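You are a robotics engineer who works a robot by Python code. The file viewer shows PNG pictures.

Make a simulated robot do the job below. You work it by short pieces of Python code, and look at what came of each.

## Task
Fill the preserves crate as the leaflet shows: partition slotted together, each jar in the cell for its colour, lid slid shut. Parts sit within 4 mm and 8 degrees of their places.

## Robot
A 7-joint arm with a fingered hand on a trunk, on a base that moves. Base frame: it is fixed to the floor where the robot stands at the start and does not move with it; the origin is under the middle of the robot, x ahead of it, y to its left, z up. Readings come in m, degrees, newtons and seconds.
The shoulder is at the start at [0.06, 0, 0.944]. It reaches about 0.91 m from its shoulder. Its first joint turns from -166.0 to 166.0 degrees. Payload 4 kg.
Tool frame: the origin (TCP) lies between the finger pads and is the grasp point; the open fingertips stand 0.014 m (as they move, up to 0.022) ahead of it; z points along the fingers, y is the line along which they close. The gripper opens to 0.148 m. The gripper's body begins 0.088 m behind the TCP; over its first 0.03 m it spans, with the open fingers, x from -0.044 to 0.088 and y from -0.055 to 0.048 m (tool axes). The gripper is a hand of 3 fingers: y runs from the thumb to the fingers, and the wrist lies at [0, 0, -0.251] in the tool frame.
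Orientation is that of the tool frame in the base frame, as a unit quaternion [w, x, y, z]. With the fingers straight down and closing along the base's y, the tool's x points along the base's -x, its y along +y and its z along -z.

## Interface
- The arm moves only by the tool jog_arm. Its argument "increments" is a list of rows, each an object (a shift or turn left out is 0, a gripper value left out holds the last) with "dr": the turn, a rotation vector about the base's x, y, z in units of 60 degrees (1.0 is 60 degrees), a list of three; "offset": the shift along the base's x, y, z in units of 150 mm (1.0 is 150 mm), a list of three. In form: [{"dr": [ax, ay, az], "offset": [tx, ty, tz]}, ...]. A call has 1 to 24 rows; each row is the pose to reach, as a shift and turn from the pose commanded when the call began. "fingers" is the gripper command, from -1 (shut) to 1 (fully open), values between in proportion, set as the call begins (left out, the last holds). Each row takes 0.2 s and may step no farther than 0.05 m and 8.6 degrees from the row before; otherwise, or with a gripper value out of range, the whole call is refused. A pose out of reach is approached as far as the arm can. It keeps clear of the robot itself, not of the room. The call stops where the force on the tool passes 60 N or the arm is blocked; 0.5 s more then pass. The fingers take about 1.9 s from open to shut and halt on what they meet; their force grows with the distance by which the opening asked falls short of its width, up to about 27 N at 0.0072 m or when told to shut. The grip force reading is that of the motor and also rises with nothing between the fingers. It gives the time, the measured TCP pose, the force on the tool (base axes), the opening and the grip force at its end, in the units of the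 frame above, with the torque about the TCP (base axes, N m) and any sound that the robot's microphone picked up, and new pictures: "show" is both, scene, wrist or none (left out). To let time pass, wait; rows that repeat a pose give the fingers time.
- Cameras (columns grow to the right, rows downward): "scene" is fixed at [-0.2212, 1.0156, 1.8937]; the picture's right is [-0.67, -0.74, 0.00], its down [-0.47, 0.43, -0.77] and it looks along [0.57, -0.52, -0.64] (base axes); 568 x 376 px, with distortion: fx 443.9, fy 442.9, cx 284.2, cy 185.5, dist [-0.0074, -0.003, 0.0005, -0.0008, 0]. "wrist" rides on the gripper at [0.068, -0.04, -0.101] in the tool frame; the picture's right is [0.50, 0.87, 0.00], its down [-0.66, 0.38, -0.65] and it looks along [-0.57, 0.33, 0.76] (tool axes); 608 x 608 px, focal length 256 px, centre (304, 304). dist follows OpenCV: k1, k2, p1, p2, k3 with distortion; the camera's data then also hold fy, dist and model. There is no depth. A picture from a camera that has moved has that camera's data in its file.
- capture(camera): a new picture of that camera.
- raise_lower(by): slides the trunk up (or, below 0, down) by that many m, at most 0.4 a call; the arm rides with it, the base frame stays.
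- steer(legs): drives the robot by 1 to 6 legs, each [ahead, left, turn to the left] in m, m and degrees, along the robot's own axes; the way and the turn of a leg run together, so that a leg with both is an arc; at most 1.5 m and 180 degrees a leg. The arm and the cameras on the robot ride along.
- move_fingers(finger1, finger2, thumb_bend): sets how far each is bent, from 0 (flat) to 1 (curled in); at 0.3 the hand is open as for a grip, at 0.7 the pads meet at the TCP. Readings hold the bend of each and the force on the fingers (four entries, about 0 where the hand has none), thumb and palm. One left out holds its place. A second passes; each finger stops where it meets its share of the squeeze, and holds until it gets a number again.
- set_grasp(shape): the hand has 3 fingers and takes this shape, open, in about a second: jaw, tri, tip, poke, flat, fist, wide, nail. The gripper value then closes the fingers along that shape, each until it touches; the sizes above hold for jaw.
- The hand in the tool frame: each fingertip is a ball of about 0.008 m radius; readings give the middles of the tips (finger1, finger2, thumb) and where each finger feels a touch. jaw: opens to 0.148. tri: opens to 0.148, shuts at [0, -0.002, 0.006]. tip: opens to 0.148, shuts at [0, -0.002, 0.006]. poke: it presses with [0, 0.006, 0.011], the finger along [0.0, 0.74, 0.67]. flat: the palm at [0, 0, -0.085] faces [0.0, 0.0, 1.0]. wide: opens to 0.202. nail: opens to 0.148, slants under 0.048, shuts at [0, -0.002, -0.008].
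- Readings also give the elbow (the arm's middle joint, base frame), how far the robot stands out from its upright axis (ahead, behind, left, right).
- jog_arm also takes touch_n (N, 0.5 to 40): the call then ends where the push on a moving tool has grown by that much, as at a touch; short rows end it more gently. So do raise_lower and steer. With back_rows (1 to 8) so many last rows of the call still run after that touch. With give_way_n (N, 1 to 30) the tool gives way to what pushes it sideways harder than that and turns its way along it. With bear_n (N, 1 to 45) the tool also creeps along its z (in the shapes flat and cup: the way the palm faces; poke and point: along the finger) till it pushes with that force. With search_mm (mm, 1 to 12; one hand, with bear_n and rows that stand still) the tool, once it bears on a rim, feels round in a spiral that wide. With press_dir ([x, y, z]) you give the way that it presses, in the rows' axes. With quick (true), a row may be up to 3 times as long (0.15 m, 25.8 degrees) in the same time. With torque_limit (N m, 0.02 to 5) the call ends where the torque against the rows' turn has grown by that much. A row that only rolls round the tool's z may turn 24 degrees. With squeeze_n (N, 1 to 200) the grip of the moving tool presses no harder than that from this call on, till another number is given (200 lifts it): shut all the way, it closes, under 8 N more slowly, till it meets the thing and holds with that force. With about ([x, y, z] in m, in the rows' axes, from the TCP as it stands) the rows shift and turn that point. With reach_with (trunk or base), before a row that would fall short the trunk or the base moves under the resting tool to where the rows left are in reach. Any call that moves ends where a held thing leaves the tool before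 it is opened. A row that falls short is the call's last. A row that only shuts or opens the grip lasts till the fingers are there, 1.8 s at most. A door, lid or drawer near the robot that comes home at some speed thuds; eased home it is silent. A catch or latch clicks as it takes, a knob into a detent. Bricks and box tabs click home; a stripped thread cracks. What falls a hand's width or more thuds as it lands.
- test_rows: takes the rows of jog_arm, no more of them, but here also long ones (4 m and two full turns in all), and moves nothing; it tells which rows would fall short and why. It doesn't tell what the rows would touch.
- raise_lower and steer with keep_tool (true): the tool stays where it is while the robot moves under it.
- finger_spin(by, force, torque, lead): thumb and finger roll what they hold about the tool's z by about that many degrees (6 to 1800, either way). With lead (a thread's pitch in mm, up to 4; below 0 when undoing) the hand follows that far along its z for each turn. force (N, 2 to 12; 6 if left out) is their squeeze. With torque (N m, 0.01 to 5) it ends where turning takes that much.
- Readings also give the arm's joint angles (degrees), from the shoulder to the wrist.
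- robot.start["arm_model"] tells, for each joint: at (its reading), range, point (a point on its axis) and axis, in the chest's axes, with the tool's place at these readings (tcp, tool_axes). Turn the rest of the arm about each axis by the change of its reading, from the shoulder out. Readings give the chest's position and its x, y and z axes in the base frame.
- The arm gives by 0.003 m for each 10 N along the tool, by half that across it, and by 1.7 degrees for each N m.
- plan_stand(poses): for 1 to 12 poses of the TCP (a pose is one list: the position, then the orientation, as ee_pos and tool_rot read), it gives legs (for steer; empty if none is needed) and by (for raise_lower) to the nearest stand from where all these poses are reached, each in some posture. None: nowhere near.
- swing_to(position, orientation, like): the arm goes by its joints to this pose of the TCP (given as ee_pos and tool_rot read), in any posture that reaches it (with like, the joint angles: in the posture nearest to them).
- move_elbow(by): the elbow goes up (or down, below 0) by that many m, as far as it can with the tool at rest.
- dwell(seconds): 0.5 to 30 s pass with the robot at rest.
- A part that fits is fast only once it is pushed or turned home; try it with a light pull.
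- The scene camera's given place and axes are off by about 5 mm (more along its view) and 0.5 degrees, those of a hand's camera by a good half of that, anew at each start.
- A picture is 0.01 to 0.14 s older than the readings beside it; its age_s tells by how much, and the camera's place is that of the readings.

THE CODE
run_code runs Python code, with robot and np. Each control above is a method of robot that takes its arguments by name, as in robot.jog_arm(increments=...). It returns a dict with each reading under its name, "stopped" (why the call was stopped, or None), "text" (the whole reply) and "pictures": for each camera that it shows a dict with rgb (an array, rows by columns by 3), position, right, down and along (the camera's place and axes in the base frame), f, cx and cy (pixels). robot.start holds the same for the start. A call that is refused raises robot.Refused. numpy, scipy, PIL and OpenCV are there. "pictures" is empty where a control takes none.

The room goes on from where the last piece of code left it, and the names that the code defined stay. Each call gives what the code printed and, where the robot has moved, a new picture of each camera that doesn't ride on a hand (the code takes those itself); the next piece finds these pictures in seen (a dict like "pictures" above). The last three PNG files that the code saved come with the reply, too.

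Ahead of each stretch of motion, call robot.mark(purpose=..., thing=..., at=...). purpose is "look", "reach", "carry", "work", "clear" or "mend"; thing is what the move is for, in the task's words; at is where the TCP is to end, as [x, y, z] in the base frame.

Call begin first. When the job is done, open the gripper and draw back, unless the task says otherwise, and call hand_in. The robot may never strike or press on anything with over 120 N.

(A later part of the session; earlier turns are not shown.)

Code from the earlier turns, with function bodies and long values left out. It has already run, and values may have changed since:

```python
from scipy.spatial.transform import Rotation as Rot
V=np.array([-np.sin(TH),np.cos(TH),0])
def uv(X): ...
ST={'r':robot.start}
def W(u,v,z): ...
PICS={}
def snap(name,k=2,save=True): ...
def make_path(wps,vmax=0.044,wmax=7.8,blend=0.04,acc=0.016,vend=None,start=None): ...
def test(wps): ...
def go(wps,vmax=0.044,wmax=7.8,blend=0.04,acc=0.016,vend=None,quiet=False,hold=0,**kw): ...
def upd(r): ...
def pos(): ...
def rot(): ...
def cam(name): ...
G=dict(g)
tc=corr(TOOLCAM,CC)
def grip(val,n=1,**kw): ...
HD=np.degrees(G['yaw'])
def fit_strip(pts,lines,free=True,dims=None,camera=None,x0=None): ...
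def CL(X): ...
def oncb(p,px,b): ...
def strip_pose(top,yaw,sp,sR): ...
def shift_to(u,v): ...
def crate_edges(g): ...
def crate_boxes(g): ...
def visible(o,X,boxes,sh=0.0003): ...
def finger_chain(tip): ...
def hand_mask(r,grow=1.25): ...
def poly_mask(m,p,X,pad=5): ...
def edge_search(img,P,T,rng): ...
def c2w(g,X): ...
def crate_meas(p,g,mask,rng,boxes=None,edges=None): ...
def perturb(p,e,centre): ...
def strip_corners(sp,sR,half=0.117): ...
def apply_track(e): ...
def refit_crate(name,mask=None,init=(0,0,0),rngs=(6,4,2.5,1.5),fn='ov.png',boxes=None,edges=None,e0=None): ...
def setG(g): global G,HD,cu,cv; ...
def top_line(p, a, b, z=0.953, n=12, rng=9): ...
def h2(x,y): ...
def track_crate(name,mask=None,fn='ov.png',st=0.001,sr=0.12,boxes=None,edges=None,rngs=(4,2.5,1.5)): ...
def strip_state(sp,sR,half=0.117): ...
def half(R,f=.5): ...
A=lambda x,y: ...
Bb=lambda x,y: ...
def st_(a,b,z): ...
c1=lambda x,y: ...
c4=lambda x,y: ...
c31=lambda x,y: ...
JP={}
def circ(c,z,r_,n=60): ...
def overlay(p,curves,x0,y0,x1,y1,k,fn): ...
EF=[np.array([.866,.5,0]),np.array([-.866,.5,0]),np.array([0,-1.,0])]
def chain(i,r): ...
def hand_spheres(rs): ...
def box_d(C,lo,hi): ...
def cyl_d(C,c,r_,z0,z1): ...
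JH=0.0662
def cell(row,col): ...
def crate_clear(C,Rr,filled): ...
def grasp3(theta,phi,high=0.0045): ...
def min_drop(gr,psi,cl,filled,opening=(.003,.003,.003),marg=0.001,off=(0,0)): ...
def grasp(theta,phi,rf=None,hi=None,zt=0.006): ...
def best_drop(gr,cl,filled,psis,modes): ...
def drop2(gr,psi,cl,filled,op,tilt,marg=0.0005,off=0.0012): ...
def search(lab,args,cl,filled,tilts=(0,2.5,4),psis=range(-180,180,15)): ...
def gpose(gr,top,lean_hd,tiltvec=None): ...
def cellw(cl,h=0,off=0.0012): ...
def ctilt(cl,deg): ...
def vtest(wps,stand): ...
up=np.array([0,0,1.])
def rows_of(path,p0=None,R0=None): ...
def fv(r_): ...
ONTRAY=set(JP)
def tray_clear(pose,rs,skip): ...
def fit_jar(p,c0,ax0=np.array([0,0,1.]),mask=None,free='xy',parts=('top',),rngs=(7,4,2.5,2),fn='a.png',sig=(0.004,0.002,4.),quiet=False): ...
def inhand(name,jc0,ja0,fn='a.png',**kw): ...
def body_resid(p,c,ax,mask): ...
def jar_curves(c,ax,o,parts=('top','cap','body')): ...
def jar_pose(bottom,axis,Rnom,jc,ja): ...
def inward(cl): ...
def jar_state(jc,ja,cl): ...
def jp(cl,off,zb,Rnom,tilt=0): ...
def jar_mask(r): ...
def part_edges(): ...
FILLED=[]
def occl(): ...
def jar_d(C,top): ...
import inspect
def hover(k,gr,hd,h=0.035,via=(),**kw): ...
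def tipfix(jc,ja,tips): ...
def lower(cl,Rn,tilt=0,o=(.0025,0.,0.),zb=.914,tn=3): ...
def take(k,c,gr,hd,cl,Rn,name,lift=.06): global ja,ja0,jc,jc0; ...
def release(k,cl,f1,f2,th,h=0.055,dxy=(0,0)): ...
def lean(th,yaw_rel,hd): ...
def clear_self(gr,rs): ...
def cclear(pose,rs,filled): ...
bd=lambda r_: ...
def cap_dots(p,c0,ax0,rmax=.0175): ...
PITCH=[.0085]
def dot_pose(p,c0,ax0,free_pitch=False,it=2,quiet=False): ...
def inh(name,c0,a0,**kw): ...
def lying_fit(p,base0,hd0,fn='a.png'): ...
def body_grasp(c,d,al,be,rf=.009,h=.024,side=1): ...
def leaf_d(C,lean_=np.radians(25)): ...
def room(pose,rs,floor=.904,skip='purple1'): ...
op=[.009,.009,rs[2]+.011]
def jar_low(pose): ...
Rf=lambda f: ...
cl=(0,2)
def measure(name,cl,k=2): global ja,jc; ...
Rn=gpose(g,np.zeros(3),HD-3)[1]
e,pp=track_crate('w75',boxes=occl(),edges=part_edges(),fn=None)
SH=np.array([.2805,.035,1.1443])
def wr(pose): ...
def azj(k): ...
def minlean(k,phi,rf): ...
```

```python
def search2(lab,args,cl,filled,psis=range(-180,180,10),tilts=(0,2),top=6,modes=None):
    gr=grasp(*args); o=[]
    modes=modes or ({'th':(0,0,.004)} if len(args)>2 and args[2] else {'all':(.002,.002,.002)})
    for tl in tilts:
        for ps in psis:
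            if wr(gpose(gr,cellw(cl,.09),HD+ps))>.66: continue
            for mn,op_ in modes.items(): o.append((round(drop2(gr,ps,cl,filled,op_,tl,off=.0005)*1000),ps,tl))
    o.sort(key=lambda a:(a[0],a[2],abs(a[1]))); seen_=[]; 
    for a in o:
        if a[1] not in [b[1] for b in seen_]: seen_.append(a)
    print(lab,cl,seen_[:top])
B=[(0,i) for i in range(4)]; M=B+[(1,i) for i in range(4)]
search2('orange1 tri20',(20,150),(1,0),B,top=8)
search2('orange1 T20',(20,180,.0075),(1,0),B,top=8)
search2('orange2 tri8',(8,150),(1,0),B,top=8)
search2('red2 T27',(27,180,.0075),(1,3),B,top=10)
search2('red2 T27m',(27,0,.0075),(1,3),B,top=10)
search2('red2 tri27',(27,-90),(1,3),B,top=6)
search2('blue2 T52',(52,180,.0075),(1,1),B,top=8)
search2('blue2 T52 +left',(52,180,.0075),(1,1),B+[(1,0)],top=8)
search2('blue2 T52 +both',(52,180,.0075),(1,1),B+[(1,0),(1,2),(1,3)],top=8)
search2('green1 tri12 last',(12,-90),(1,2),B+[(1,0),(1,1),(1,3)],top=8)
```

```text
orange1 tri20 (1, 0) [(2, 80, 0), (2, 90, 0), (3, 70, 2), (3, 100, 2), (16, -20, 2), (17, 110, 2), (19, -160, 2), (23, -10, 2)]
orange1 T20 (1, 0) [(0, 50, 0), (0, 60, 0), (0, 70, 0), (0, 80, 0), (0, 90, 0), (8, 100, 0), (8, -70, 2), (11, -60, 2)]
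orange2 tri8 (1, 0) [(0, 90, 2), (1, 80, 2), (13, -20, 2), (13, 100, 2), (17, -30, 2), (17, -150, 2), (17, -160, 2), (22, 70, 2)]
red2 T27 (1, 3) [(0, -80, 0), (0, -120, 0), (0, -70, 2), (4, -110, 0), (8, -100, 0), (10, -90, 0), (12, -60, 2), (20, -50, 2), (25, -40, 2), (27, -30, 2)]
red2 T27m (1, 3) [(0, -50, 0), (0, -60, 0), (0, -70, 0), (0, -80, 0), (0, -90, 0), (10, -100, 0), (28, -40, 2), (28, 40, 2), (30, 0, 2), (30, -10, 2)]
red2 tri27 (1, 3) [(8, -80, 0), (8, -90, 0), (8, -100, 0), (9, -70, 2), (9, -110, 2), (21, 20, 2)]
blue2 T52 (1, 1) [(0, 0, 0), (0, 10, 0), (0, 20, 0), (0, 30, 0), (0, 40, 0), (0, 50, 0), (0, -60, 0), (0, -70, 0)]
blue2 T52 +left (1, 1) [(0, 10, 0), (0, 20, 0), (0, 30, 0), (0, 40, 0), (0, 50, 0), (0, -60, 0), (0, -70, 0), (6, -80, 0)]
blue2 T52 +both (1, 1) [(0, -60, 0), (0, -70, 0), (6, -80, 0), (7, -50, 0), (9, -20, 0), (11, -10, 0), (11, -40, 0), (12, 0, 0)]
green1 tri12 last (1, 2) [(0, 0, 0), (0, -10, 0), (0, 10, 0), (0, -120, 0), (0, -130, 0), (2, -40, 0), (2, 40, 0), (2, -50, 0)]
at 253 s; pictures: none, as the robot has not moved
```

```python
g=grasp(20,150); k='orange1'; cl=(1,0)
for hd_ in (25,30,35):
    pk=gpose(g,JP[k],hd_); print(hd_,wr(pk),tray_clear(pk,[.034]*3,k))
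hdp=32; pk=gpose(g,JP[k],hdp); back_=-np.array([np.cos(np.radians(hdp)),np.sin(np.radians(hdp)),0])
hvp=(pk[0]+.012*back_+[0,0,.035],pk[1])
wps=[(W(.85,-.22,1.06),None),(pk[0]+.05*back_+[0,0,.065],pk[1]),hvp]
wps[0]=(wps[0][0],Rot.from_rotvec(.4*(pk[1]*rot().inv()).as_rotvec())*rot())
path=make_path(wps,.044,7.8,.04,.016,None); print(len(path),min(min(cclear(p_,[.034]*3,FILLED)) for p_ in path),min(room(p_,[.034]*3,.91,None)['jar'][0] for p_ in path),min(room(p_,[.034]*3,.91,None)['leaf'][0] for p_ in path))
tt=test(path+[pk]).split('fingertips')[0]; print(tt)
if 'every row' in tt:
    robot.mark(purpose='reach',thing='orange jar',at=[float(a) for a in pk[0]])
    r=go(wps,hold=1,fingers=fv(.034))
    snap('w76')
    c,ax=dot_pose(cam('w76'),JP[k],up); print(c-JP[k])
```

```text
25 0.6502077345431514 {'purple2': 0.0003}
30 0.6505439206399983 {'purple2': 0.005}
35 0.6516406553400328 {'purple2': 0.0099}
14 27.7 19.6 100.1
every row is in reach

t 256.0 stop None pos [0.9337, 0.3421, 1.0061] uv [0.9933 0.0472] q [-0.09, 0.985, 0.017, 0.147] F [-0.4, 0.0, -0.1] T [0.01, 0.01, -0.01] gap 0.0516 grip 0.1 j [-18.5, 64.7, -35.5, 39.6, 39.1, 63.2, 99.4]
  err mm [ 0.3197  1.2334 -1.2104]
dots 13 pitch 0.00851 rms 0.07 [0.9493 0.3492 0.9779] [ 0.0038 -0.0094  0.9999]
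[ 0.0036 -0.0002  0.0017]
at 256 s; pictures: scene, w76.png
```

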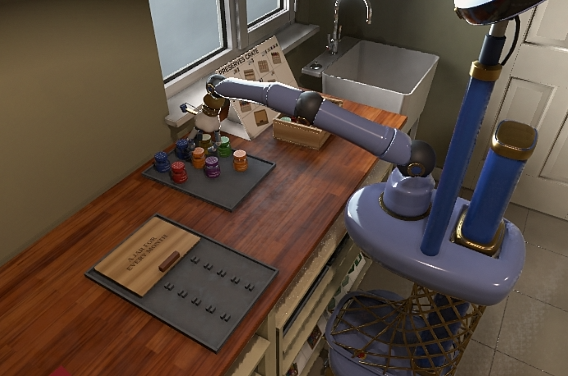

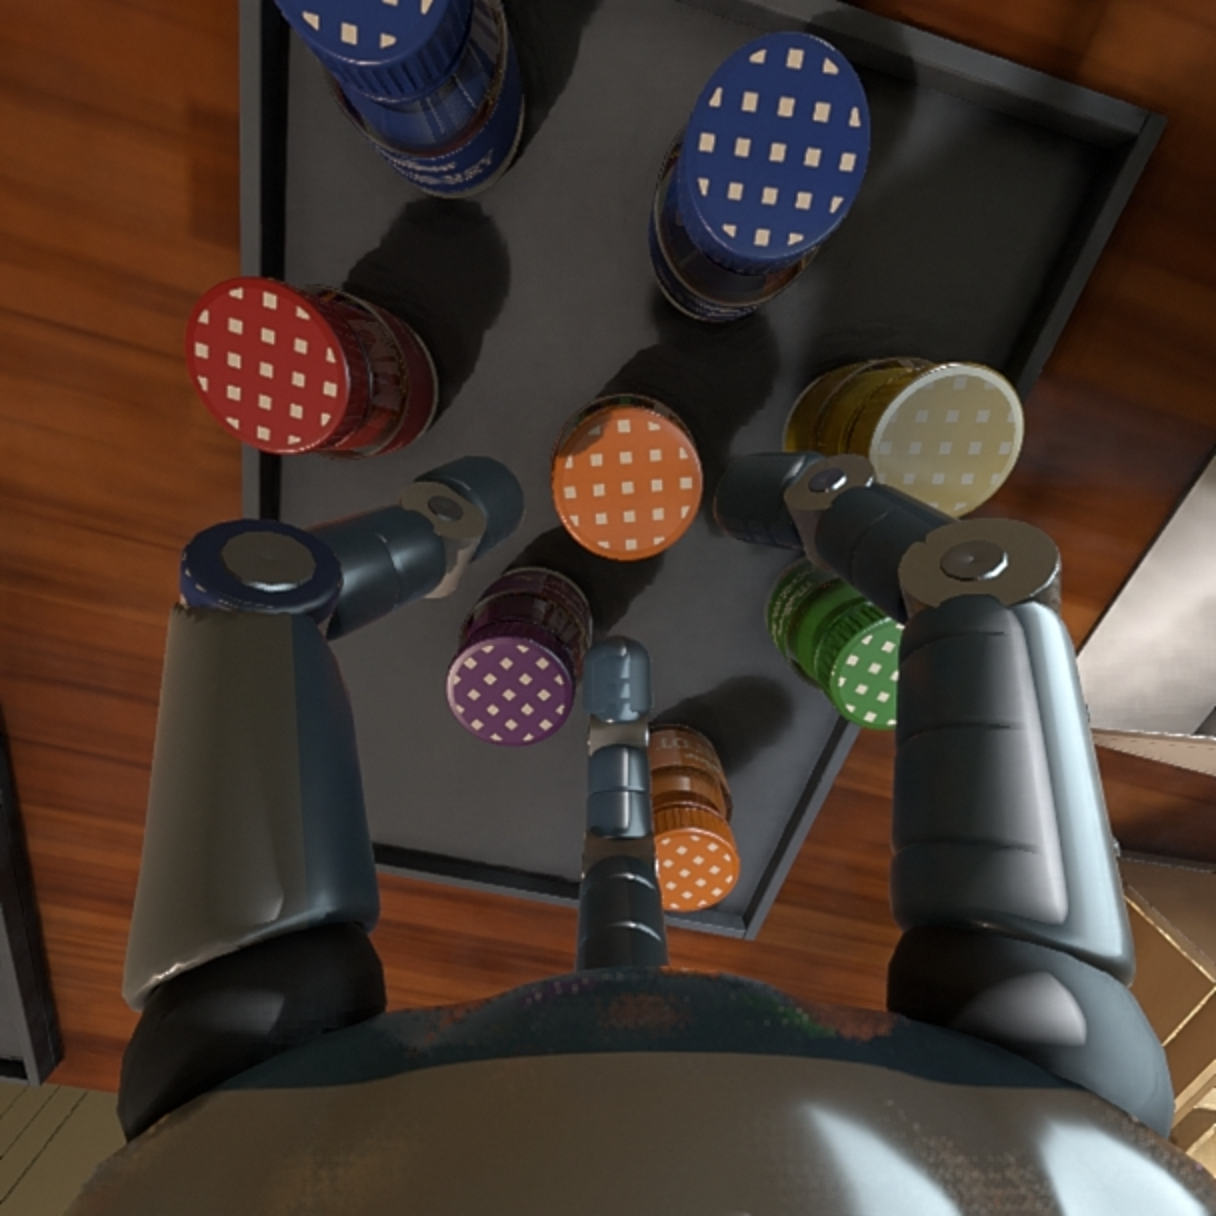

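```python
c=np.r_[c[:2],.9772]; JP[k]=c; pk=gpose(g,c,hdp)
r=go([(pk[0]+[0,0,.018],pk[1]),pk],vmax=.014,acc=.006,blend=.008)
r=grip(-1,n=5,squeeze_n=11)
t,R=ST['best']; jc0=R.inv().apply(c-t); ja0=R.inv().apply(up); print(jc0,ja0)
Rn=gpose(g,np.zeros(3),HD+85)[1]; jc,ja=jc0,ja0
robot.mark(purpose='carry',thing='orange jar',at=[float(a) for a in jp(cl,0,G['Zf'],Rn)[0]])
r=go([(pos()+[0,0,.015],None)],vmax=.012,acc=.006,vend=.01); print(r['finger forces'],r['touch'])
snap('w77',k=1); jc,ja=inh('w77',jc0,ja0,it=3)
rs=[float(np.array(t)@e) for t,e in zip(r['fingertips'],EF)]
for ps in (80,85,90,95):
    Rn_=gpose(g,np.zeros(3),HD+ps)[1]; print(ps,[(h,cclear(jp(cl,0,G['Zf']+h/1000,Rn_,0),rs,FILLED)) for h in (0,3)])
```

```text
t 257.3 stop None pos [0.9473, 0.3468, 0.9762] uv [1.0077 0.0476] q [-0.086, 0.985, 0.018, 0.15] F [1.3, -0.1, -1.0] T [0.0, 0.01, 0.02] gap 0.0516 grip 0.0 j [-16.0, 71.3, -35.1, 31.1, 39.0, 63.8, 101.8]
  err mm [ 0.2147 -1.2449  0.5071]
t 260.0 stop None pos [0.946, 0.3488, 0.9746] uv [1.007  0.0499] q [-0.086, 0.985, 0.018, 0.15] F [0.1, 0.1, 0.0] T [0.01, -0.01, 0.03] gap 0.0398 grip 10.7 j [-16.0, 71.3, -35.1, 31.0, 39.0, 63.8, 101.9]
[[0.0234, 0.0149, 0.0065], [-0.0244, 0.0131, 0.0059], [-0.0001, -0.0278, 0.0054]] [0.59, 0.6, 0.59] [9.9, 9.3, 0.0, 0.0, 10.3, 0.0]
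[ 0.003  -0.0015 -0.0008] [ 0.2976 -0.164  -0.9405]
t 261.0 stop None pos [0.9462, 0.347, 0.991] uv [1.0067 0.0482] q [-0.086, 0.985, 0.018, 0.15] F [1.0, -0.3, -2.1] T [-0.01, -0.01, 0.01] gap 0.0398 grip 11.3 j [-15.8, 70.4, -35.2, 29.9, 38.6, 65.5, 102.4]
  err mm [-0.7202 -0.3489  0.8564]
[9.9, 9.3, 0.1, 0.0, 10.2, 0.0] [[0.0201, 0.0115, 0.0058], [-0.0191, 0.0112, 0.0051], [0.0011, -0.0234, 0.0054]]
dots 13 pitch 0.0085 rms 0.07 [ 0.002  -0.0014 -0.0021] [ 0.3089 -0.169  -0.9359]
   tips below top [ 4.1 18.   3.1] radial [27.9 25.4 27.4]
80 [(0, [1.7, -1.2, 3.7, 73.9]), (3, [3.5, 1.8, 3.7, 76.4])]
85 [(0, [3.0, -1.2, 5.7, 74.3]), (3, [4.9, 1.8, 5.7, 76.7])]
90 [(0, [4.7, -1.2, 7.8, 73.4]), (3, [5.4, 1.8, 7.8, 76.3])]
95 [(0, [1.8, -1.2, 9.9, 72.2]), (3, [2.4, 1.8, 9.9, 75.1])]
at 261 s; pictures: scene, w77.png
```

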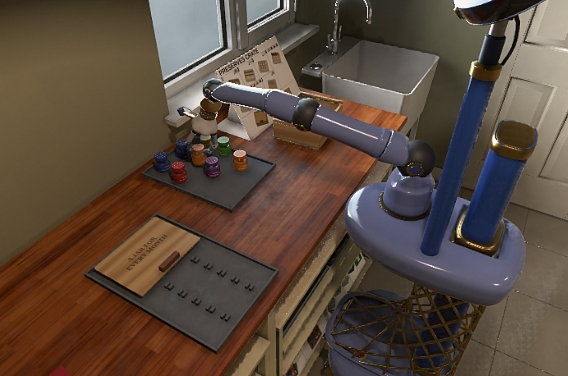

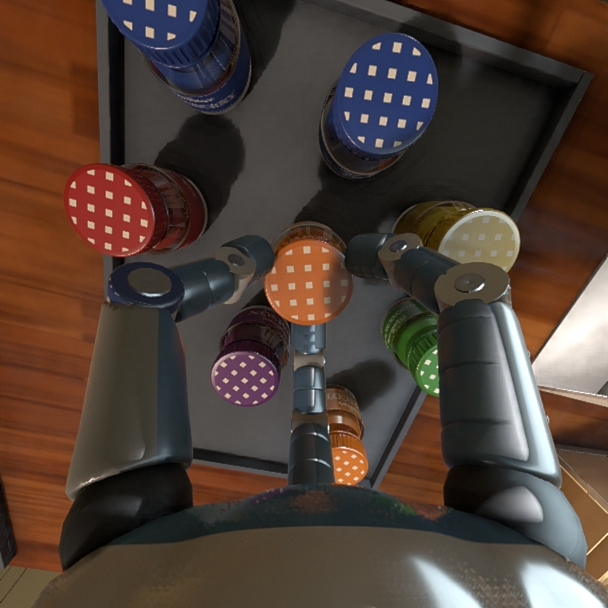

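```python
Rn=gpose(g,np.zeros(3),HD+88)[1]
def carry(first,hv,mids=(),pl=None,**kw):
    wps=list(first)+list(mids)+[(hv[0]+[0,0,.01],hv[1]),hv]
    path=make_path(wps,.044,7.8,.025,.014,None)
    low=[(p_[0]+p_[1].apply(jc-JH*ja)) for p_ in path]
    cj=min(min(jar_d(np.array([b+[0,0,.001]]),JP[k_])[0] for k_ in ONTRAY if k_!=k) for b in low) if len(ONTRAY)>1 else 9
    print(len(path),'rows; base z',[round(float(b[2]),3) for b in low],'v',[round(float(b@V),2) for b in low])
    tt=test((path if len(path)<23 else path[1::2])+[hv]+([pl] if pl else [])).split('fingertips')[0]; print(tt.strip())
    if 'every row' not in tt: return None
    return go(wps,blend=.025,acc=.014,hold=1,**kw)
hv=jp(cl,0.003,1.008,Rn,0.5); p0=pos(); R0=rot()
r=carry([(p0+.01*back_+[0,0,.085],R0)],hv,pl=jp(cl,0,.914,Rn))
if r and not r['stopped']: measure('w78',cl,1)
```

```text
15 rows; base z [0.939, 0.963, 1.0, 1.013, 1.014, 1.014, 1.015, 1.015, 1.016, 1.016, 1.017, 1.017, 1.018, 1.016, 1.008] v [0.05, 0.05, 0.05, 0.02, -0.01, -0.05, -0.08, -0.11, -0.15, -0.18, -0.22, -0.25, -0.28, -0.29, -0.29]
every row is in reach
t 264.4 stop None pos [0.8342, -0.0488, 1.0723] uv [ 0.7814 -0.296 ] q [-0.172, 0.755, 0.63, 0.065] F [-0.7, -0.7, -1.6] T [0.0, -0.01, 0.01] gap 0.0401 grip 10.7 j [24.7, 51.7, -20.4, 49.9, 31.6, 95.1, -13.7]
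  err mm [ 0.1741 -0.4167  0.474 ]
dots 13 pitch 0.00849 rms 0.07 [ 0.0024 -0.0014 -0.0024] [ 0.2879 -0.1834 -0.9399]
   tips below top [ 4.9 17.7  3.2] radial [27.1 24.5 27.4]
w78 hand is off from reading by (a,b,z) mm [ 0.54  0.95 -1.01] deg [-0.02 -0.04  0.12] n 529 res {0: -0.2, 1: 0.1, 3: 0.0, 4: 0.0, 5: 0.1, 6: -0.1, 7: -0.2, 8: 0.1, 10: -0.3, 11: 1.2, 12: 0.1, 13: -0.5, 14: 0.3, 16: 0.3, 17: 0.1, 18: 0.2, 19: -0.1, 20: 0.1, 21: -0.5, 22: 0.3, 23: -0.4, 24: 0.1, 25: 0.3, 26: 0.3, 27: 0.2, 28: -0.1, 29: 0.5, 30: 0.7, 31: -0.1, 32: -0.0, 33: 0.2, 34: -0.1, 35: 0.2}
  jar top off mm [ 0.7 -2.8] bottom off [ 1.9 -1.5] above floor 93.2
at 264 s; pictures: scene, w78.png, ov.png
```

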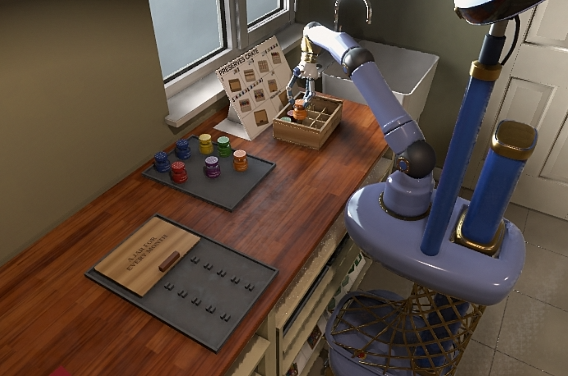

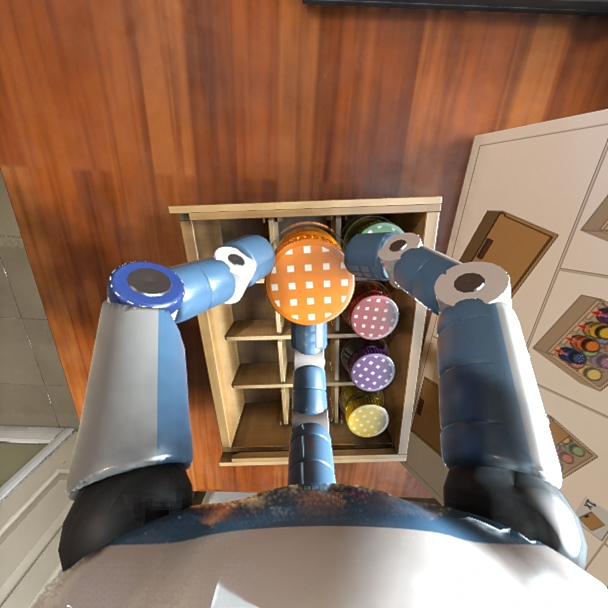

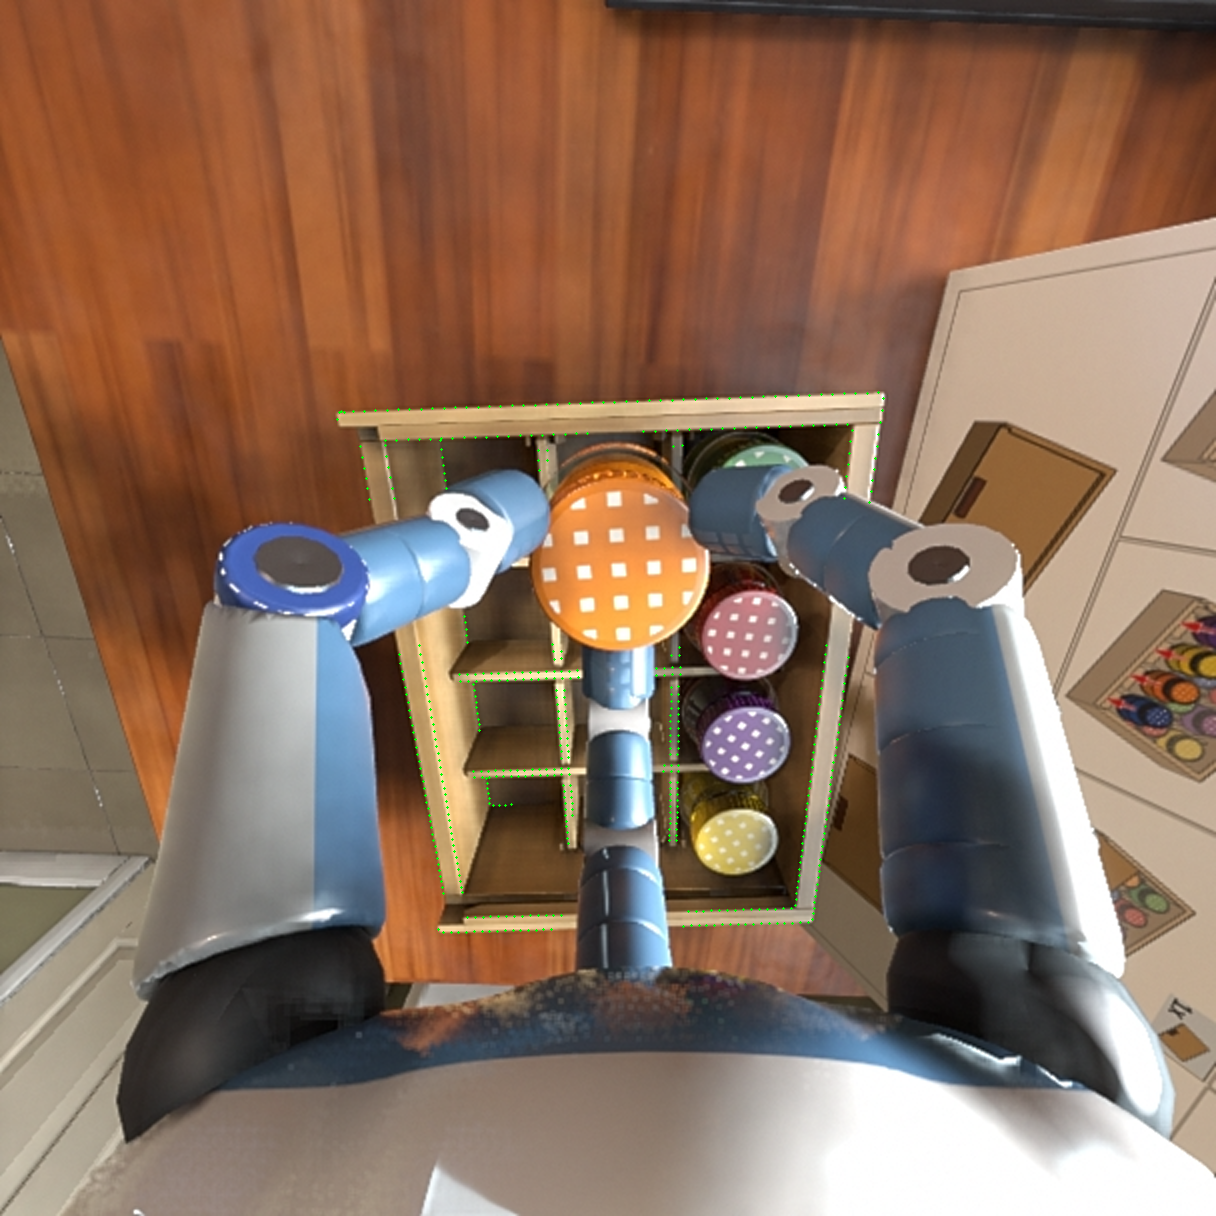

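```python
r=lower(cl,Rn,0.3,zb=.9155)
snap('w79',k=1)
jc_,ja_=inh('w79',jc,ja)
```

```text
t 268.9 stop None pos [0.8312, -0.0477, 0.9792] uv [ 0.7789 -0.2941] q [-0.169, 0.757, 0.628, 0.054] F [-0.2, 0.6, -1.6] T [-0.01, -0.02, 0.03] gap 0.04 grip 10.9 j [22.3, 56.1, -21.6, 58.7, 33.1, 83.8, -18.0]
  err mm [-0.8902 -0.7322  0.4832]
[9.9, 9.4, 0.1, 0.0, 10.7, 0.0] [[0.0242, 0.0127, 0.0068], [-0.0246, 0.0129, 0.0048], [-0.0001, -0.0278, 0.0054]]
  jar top off mm [-1.1 -0.7] bottom off [-1.2 -0.2] above floor 1.2
dots 13 pitch 0.0085 rms 0.08 [ 0.0023 -0.0017 -0.0025] [ 0.2906 -0.1784 -0.9401]
   tips below top [ 4.9 17.3  3.4] radial [27.3 26.3 27.1]
at 269 s; pictures: scene, w79.png
```

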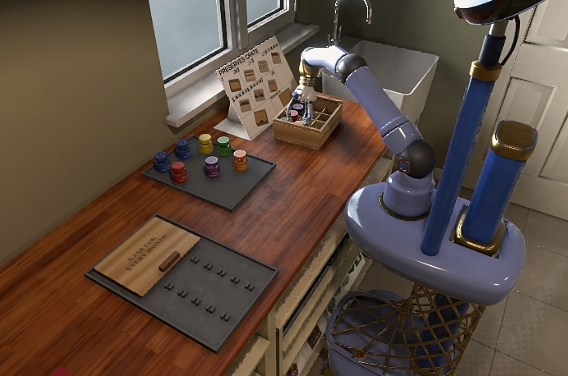

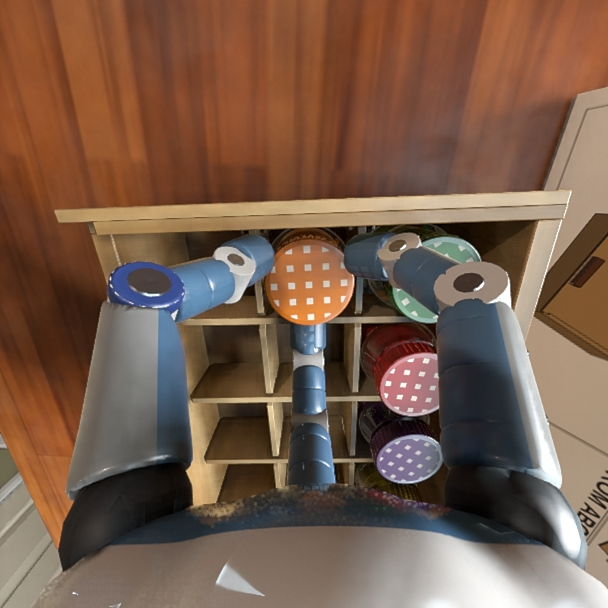

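```python
r=release('orange1',cl,.58,.572,.575)
snap('w80',k=1)
k='red2'; cl=(1,3); RF=.0095
for th in (26,28):
    g=grasp(th,0,RF,hi=.004)
    for hd_ in (30,35,40):
        pk=gpose(g,JP[k],hd_); print(th,hd_,round(wr(pk),3),tray_clear((pk[0]+pk[1].apply([0,.004,0]),pk[1]),[RF,RF,g[2][2]+.011],k))
print(g[2],np.array([g[0]+g[1].apply(EF[i]*g[2][i]+[0,0,.006]) for i in range(3)]))
for ps in (-50,-60,-70,-80,-90):
    pl=gpose(g,cellw(cl,0,0),HD+ps); print(ps,round(wr(gpose(g,cellw(cl,.1,0),HD+ps)),3),cclear(pl,g[2],FILLED),cclear(pl,np.array(g[2])+[0,0,.004],FILLED))
```

```text
[[0.028, 0.0158, 0.0056], [-0.0283, 0.0151, 0.0055], [0.0001, -0.0324, 0.0058]] [0.0, 0.2, 0.1, 0.1, 0.0, 0.0] [0.3, 0.0, -1.1]
t 271.7 stop None pos [0.8317, -0.0465, 1.0344] uv [ 0.7797 -0.2931] q [-0.169, 0.757, 0.629, 0.054] F [-0.2, -0.6, -0.7] T [-0.02, 0.0, 0.04] gap 0.0407 grip 0.0 j [22.7, 52.9, -21.8, 54.8, 31.9, 90.0, -15.4]
  err mm [ 0.1259  0.1071 -0.5609]
[0.0, 0.0, 0.0, 0.0, 0.0, 0.0]
26 30 0.657 {}
26 35 0.655 {}
26 40 0.654 {}
28 30 0.649 {}
28 35 0.647 {}
28 40 0.646 {}
[0.0095, 0.0095, np.float64(0.0494769451753675)] [[-0.0073  0.0266 -0.0117]
 [ 0.0073  0.0266 -0.004 ]
 [ 0.     -0.0276 -0.0079]]
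-50 0.569 [5.2, 5.4, 3.6, 38.5] [5.2, 5.4, 1.1, 38.5]
-60 0.578 [5.2, 2.5, 7.6, 40.8] [5.2, 2.5, 5.6, 40.8]
-70 0.591 [5.2, 1.0, 9.1, 47.0] [5.2, 1.0, 9.1, 47.0]
-80 0.607 [2.1, 1.1, 9.1, 57.4] [2.1, 1.1, 9.1, 57.4]
-90 0.625 [-0.2, 2.9, 9.1, 59.1] [-0.2, 2.9, 9.1, 59.1]
at 272 s; pictures: scene, w80.png
```

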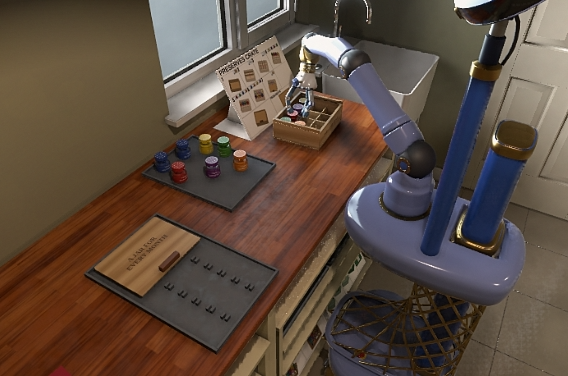

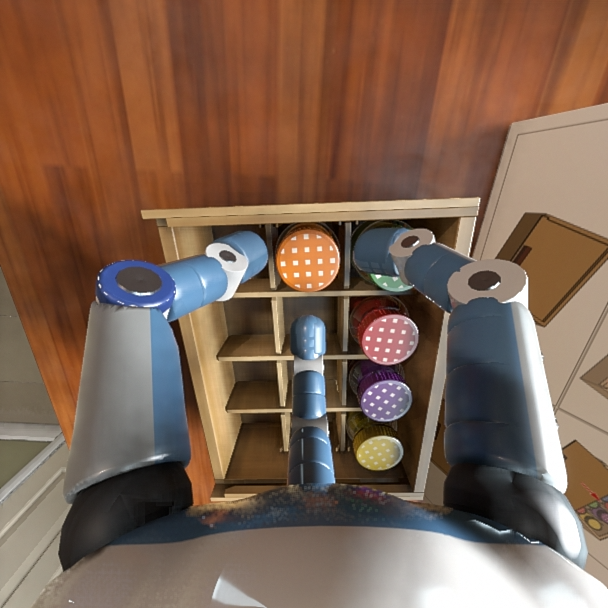

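```python
def t_hover(k,g,hdp,name,via=(),back=.015,h=.035,thumb_gap=.011,fb=.695):
    global pk,op,back_
    pk=gpose(g,JP[k],hdp); op=[g[2][0],g[2][1],g[2][2]+thumb_gap]; back_=-np.array([np.cos(np.radians(hdp)),np.sin(np.radians(hdp)),0])
    hvp=(pk[0]+pk[1].apply([0,.004,0])+back*back_+[0,0,h],pk[1])
    dR=(pk[1]*rot().inv()).as_rotvec(); R_0=rot()
    wps=[(P_,Rot.from_rotvec(f*dR)*R_0 if np.isscalar(f) else f) for P_,f in via]+[(hvp[0]+.035*back_+[0,0,.025],pk[1]),hvp]
    path=make_path(wps,.044,7.8,.04,.016,None)
    cl_=(min(min(cclear(p_,op,FILLED)) for p_ in path),min(room(p_,op,.91,None)['jar'][0] for p_ in path),min(room(p_,op,.91,None)['leaf'][0] for p_ in path)); print(len(path),cl_)
    tt=test((path if len(path)<23 else path[1::2])+[hvp,pk]).split('fingertips')[0]; print(tt.strip())
    if 'every row' not in tt or min(cl_)<10: return None
    robot.mark(purpose='reach',thing=k[:-1]+' jar',at=[float(a) for a in pk[0]])
    upd(robot.move_fingers(finger1=fb,finger2=fb,thumb_bend=bd(op[2])))
    r=go(wps,hold=1,squeeze_n=25); print(r['fingertips'])
    snap(name); c,ax=dot_pose(cam(name),JP[k],up); print(c-JP[k]); return c
g=grasp(28,0,RF,hi=.004); hdp=35
c=t_hover(k,g,hdp,'w81',via=[(W(.81,-.17,1.065),.35)])
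```

```text
22 (29.8, 21.7, 160.9)
every row is in reach
t 278.1 stop None pos [0.8956, 0.4614, 1.0073] uv [0.9926 0.1725] q [0.229, -0.291, 0.926, 0.074] F [0.0, 0.1, 0.5] T [0.0, 0.0, 0.02] gap 0.0529 grip 0.0 j [-17.3, 59.9, 0.6, 45.1, -0.1, 47.2, -90.5]
  err mm [ 0.3147  0.8251 -0.4258]
[[0.0091, 0.005, 0.0062], [-0.0093, 0.0051, 0.0058], [-0.0002, -0.0621, 0.006]]
dots 13 pitch 0.00849 rms 0.1 [0.9237 0.4494 0.9771] [0.0001 0.0001 1.    ]
[-0.0011  0.0001  0.0009]
at 278 s; pictures: scene, w81.png
```

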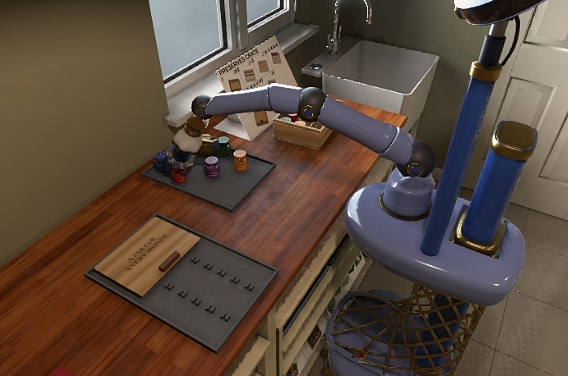

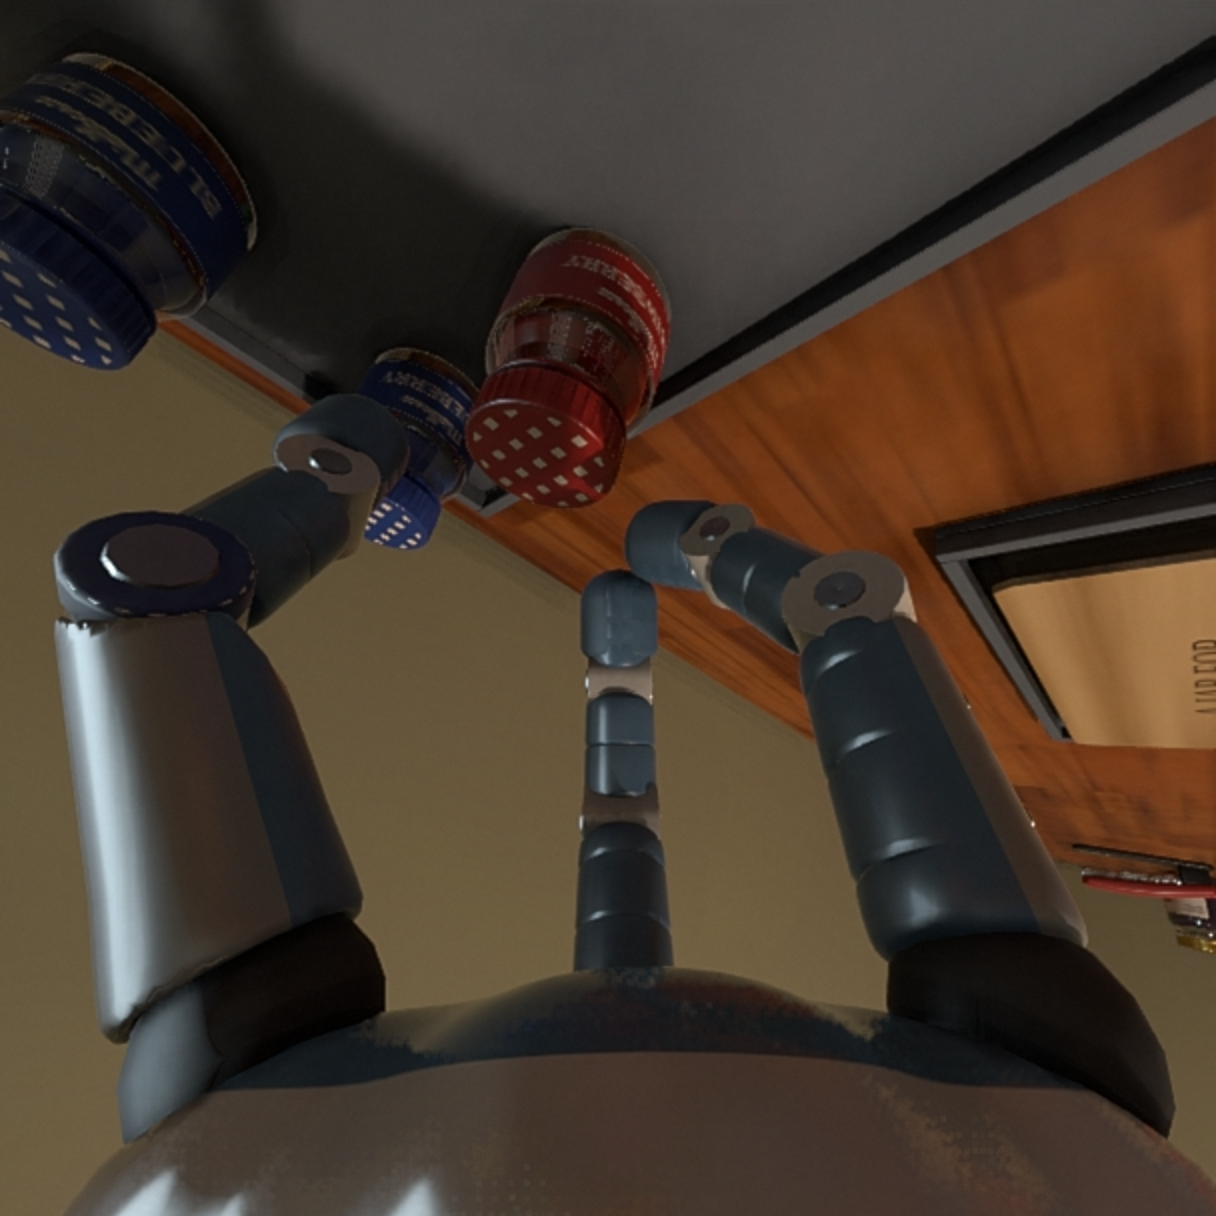

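```python
def t_take(k,c,g,hdp,cl,Rn,name,over=.0058,lift=.012):
    global jc,ja,jc0,ja0,pk
    c=np.r_[c[:2],.5*(c[2]+.9765)]; JP[k]=c; pk=gpose(g,c,hdp); yv=pk[1].apply([0,1.,0])
    r=go([(pk[0]+.004*yv+.002*back_+[0,0,.006],pk[1]),(pk[0]+.0003*yv,pk[1])],vmax=.012,acc=.005,blend=.004)
    if r['stopped']: return r
    r=upd(robot.move_fingers(thumb_bend=bd(g[2][2]-over))); print(r['fingertips'],r['bend'],r['finger forces'],r['force'])
    t,R=ST['best']; jc0=R.inv().apply(c-t); ja0=R.inv().apply(up); print(jc0,ja0)
    snap(name+'a',save=False); jc,ja=inh(name+'a',jc0,ja0,it=3)
    if r['finger forces'][4]<7 or min(r['finger forces'][:2])<2.5: print('WEAK'); return r
    robot.mark(purpose='carry',thing=k[:-1]+' jar',at=[float(a) for a in jp(cl,0,G['Zf'],Rn)[0]])
    r=go([(pos()+[0,0,lift],None)],vmax=.01,acc=.005,vend=.008); print(r['fingertips'],r['finger forces'])
    snap(name); jc,ja=inh(name,jc,ja,it=3); return r
Rn=gpose(g,np.zeros(3),HD-55)[1]
r=t_take(k,c,g,hdp,cl,Rn,'w82')
```

```text
t 279.7 stop None pos [0.9082, 0.4639, 0.9744] uv [1.0054 0.1711] q [0.229, -0.291, 0.926, 0.074] F [0.0, -0.1, -0.4] T [0.02, 0.0, -0.02] gap 0.0529 grip 0.7 j [-16.8, 66.0, 0.9, 39.1, -0.2, 47.1, -90.9]
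  err mm [ 0.1663 -1.2033  0.5847]
[[0.0078, 0.0079, 0.0063], [-0.0101, 0.0074, 0.0077], [0.0001, -0.0458, 0.0047]] [0.68, 0.67, 0.49] [4.7, 7.0, 0.0, 0.1, 12.4, 0.0] [-0.2, -0.3, 0.1]
[-0.0041 -0.0208 -0.0004] [-0.4683  0.0036 -0.8836]
dots 8 pitch 0.0085 rms 0.07 [-0.0016 -0.0256 -0.0041] [-0.4666  0.0408 -0.8835]
   tips below top [12.2  5.1  9.4] radial [34.2 35.7 20. ]
t 281.9 stop None pos [0.9089, 0.4653, 0.9859] uv [1.0065 0.1722] q [0.231, -0.292, 0.926, 0.071] F [0.6, 0.2, -1.9] T [0.01, 0.03, 0.0] gap 0.0386 grip 13.2 j [-17.0, 65.3, 0.7, 38.4, -0.5, 48.4, -90.6]
  err mm [-0.03    0.2824 -0.6706]
[[0.0078, 0.0075, 0.0056], [-0.0102, 0.0066, 0.0071], [-0.0002, -0.0464, 0.0051]] [5.3, 7.6, 0.0, 0.0, 13.3, 0.1]
dots 8 pitch 0.00851 rms 0.06 [-0.0015 -0.0265 -0.0038] [-0.481   0.0335 -0.8761]
   tips below top [11.6  4.3  9.1] radial [34.6 35.7 19.9]
at 282 s; pictures: scene, w82.png
```

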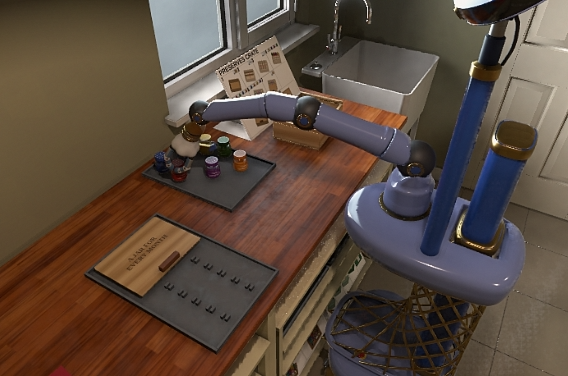

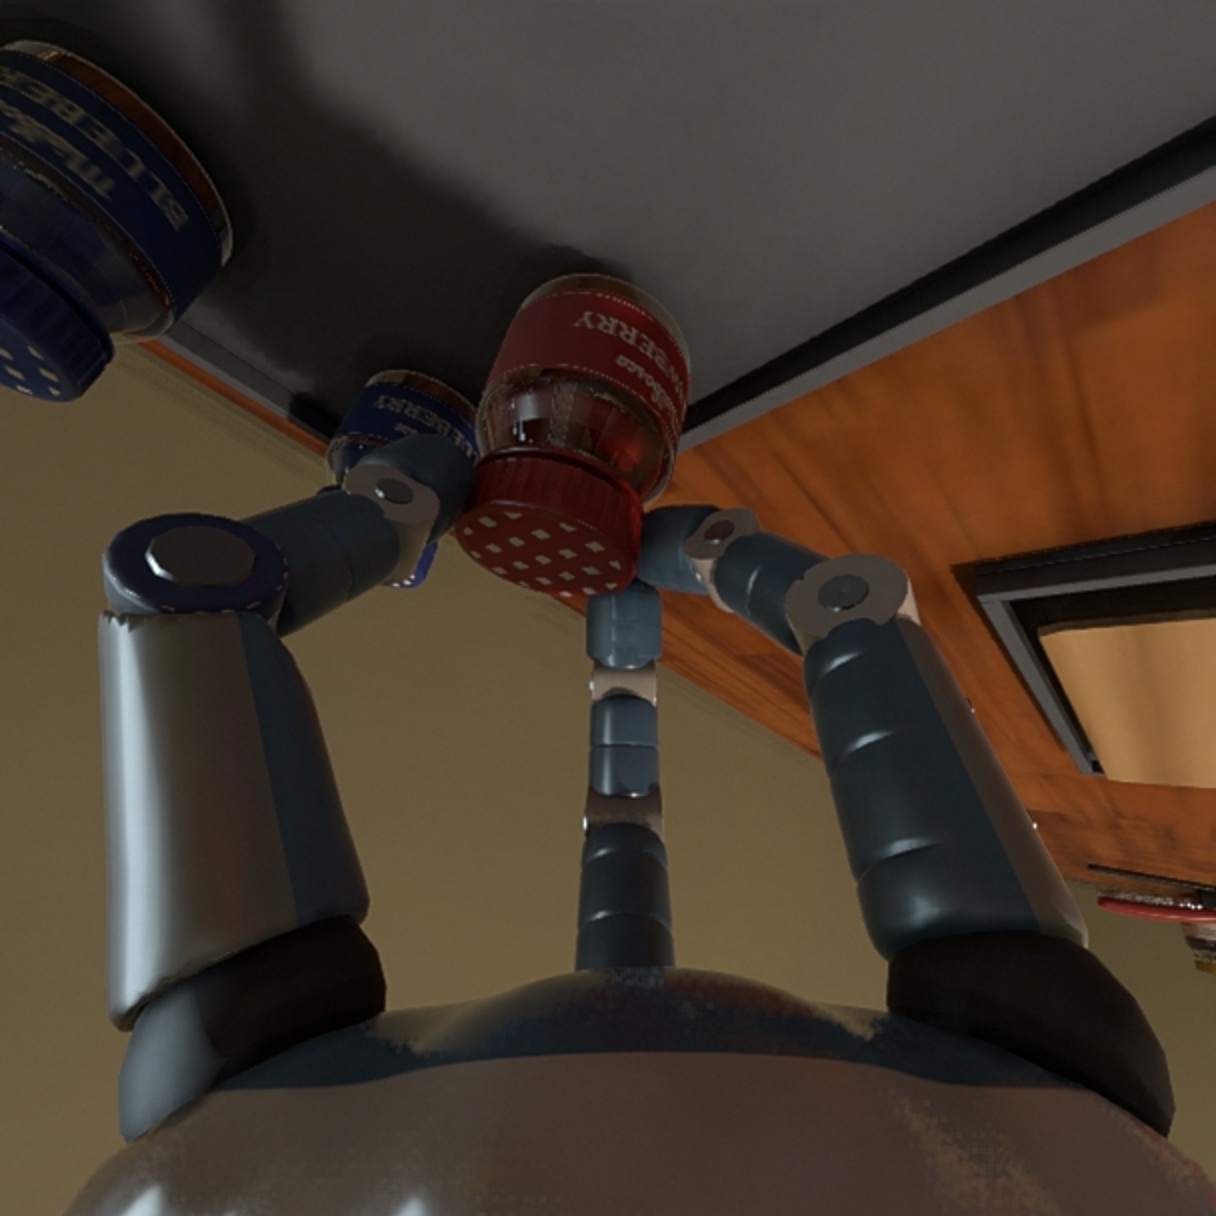

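```python
src=inspect.getsource(dot_pose).replace("    if not quiet:","    LAT[:]=[u1,u2]\n    if not quiet:"); LAT=[]; exec(src)
def inh(name,c0,a0,it=2):
    p=dict(tc); p['rgb']=PICS[name]['rgb']; T_=np.array(PICS[name]['r']['fingertips'])
    c,a=dot_pose(p,np.array(c0,float),np.array(a0,float)/np.linalg.norm(a0),it=it,quiet=True)
    rad=lambda c: np.linalg.norm((T_-c)-np.outer((T_-c)@a,a),axis=1)
    c=min([c+PITCH[0]*(i*LAT[0]+j*LAT[1]) for i in (-1,0,1) for j in (-1,0,1)],key=lambda c_: np.std(rad(c_))+.3*np.linalg.norm(c_-c0))
    c,a=dot_pose(p,c,a,it=2); D=T_-c
    print('   tips below top',(-D@a*1000).round(1),'radial',(rad(c)*1000).round(1)); return c,a
print(inh('w82a',jc0,ja0)); jc,ja=inh('w82',jc0+[0,.002,-.001],ja)
rs=[float(np.array(t)@e) for t,e in zip(ST['r']['fingertips'],EF)]; print(rs)
for ps in (-50,-55,-60,-65):
    Rn_=gpose(g,np.zeros(3),HD+ps)[1]; print(ps,[(h,cclear(jp(cl,0,G['Zf']+h/1000,Rn_,0),rs,FILLED)) for h in (0,3)])
```

```text
dots 13 pitch 0.00849 rms 0.11 [-0.0044 -0.0177 -0.0023] [-0.4672  0.0399 -0.8832]
   tips below top [12.3  5.2  9.4] radial [27.  27.2 27.7]
(array([-0.0044, -0.0177, -0.0023]), array([-0.4672,  0.0399, -0.8832]))
dots 13 pitch 0.0085 rms 0.09 [-0.0045 -0.0187 -0.0018] [-0.4778  0.0356 -0.8778]
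   tips below top [11.4  4.2  9.1] radial [27.6 27.1 27.4]
[0.0105048, 0.0121332, 0.0464]
-50 [(0, [4.5, 5.4, 3.9, 35.4]), (3, [7.5, 6.7, 3.9, 38.4])]
-55 [(0, [4.5, 4.2, 5.8, 35.6]), (3, [7.5, 5.4, 5.8, 38.6])]
-60 [(0, [4.5, 3.2, 7.0, 36.6]), (3, [7.5, 4.6, 7.9, 39.6])]
-65 [(0, [4.5, 2.7, 7.0, 38.7]), (3, [7.5, 4.0, 10.0, 41.5])]
at 282 s; pictures: none, as the robot has not moved
```

```python
Rn=gpose(g,np.zeros(3),HD-57)[1]
hv=jp(cl,0.003,1.008,Rn,0.3); p0=pos(); R0=rot()
r=carry([(p0+.012*back_+[0,0,.085],R0)],hv,pl=jp(cl,0,.914,Rn))
if r and not r['stopped']: print(r['finger forces']); measure('w83',cl,1)
```

```text
20 rows; base z [0.934, 0.959, 0.995, 1.009, 1.01, 1.01, 1.011, 1.012, 1.012, 1.013, 1.013, 1.014, 1.015, 1.015, 1.016, 1.017, 1.017, 1.018, 1.016, 1.008] v [0.15, 0.15, 0.15, 0.12, 0.08, 0.03, -0.01, -0.05, -0.09, -0.13, -0.17, -0.21, -0.25, -0.29, -0.33, -0.37, -0.41, -0.45, -0.47, -0.47]
every row is in reach
t 286.6 stop None pos [0.9038, -0.1914, 1.0708] uv [ 0.8052 -0.4529] q [0.244, 0.298, 0.921, -0.059] F [-0.6, 0.6, -1.8] T [0.01, -0.02, 0.0] gap 0.0382 grip 13.2 j [21.6, 38.9, -20.5, 76.0, 9.5, 38.6, -77.7]
  err mm [-0.0829 -0.923  -0.0019]
[5.5, 7.5, 0.1, 0.0, 13.1, 0.0]
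dots 11 pitch 0.00849 rms 0.09 [-0.0045 -0.0187 -0.0016] [-0.4695  0.0367 -0.8822]
   tips below top [12.7  4.1  9. ] radial [27.4 27.1 27.3]
w83 hand is off from reading by (a,b,z) mm [ 1.66 -1.04  0.74] deg [-0.04 -0.1   0.1 ] n 282 res {5: 0.1, 6: -0.6, 7: -0.6, 12: 0.2, 13: -0.2, 16: 0.0, 17: -0.0, 18: -0.1, 19: -0.0, 24: 0.3, 25: 0.2, 26: 0.1, 27: 0.0, 28: -0.0, 29: 0.1, 32: 0.2, 33: 0.5, 34: -0.2, 35: -0.1}
  jar top off mm [1.2 1.3] bottom off [2.  0.3] above floor 93.8
at 287 s; pictures: scene, w83.png, ov.png
```

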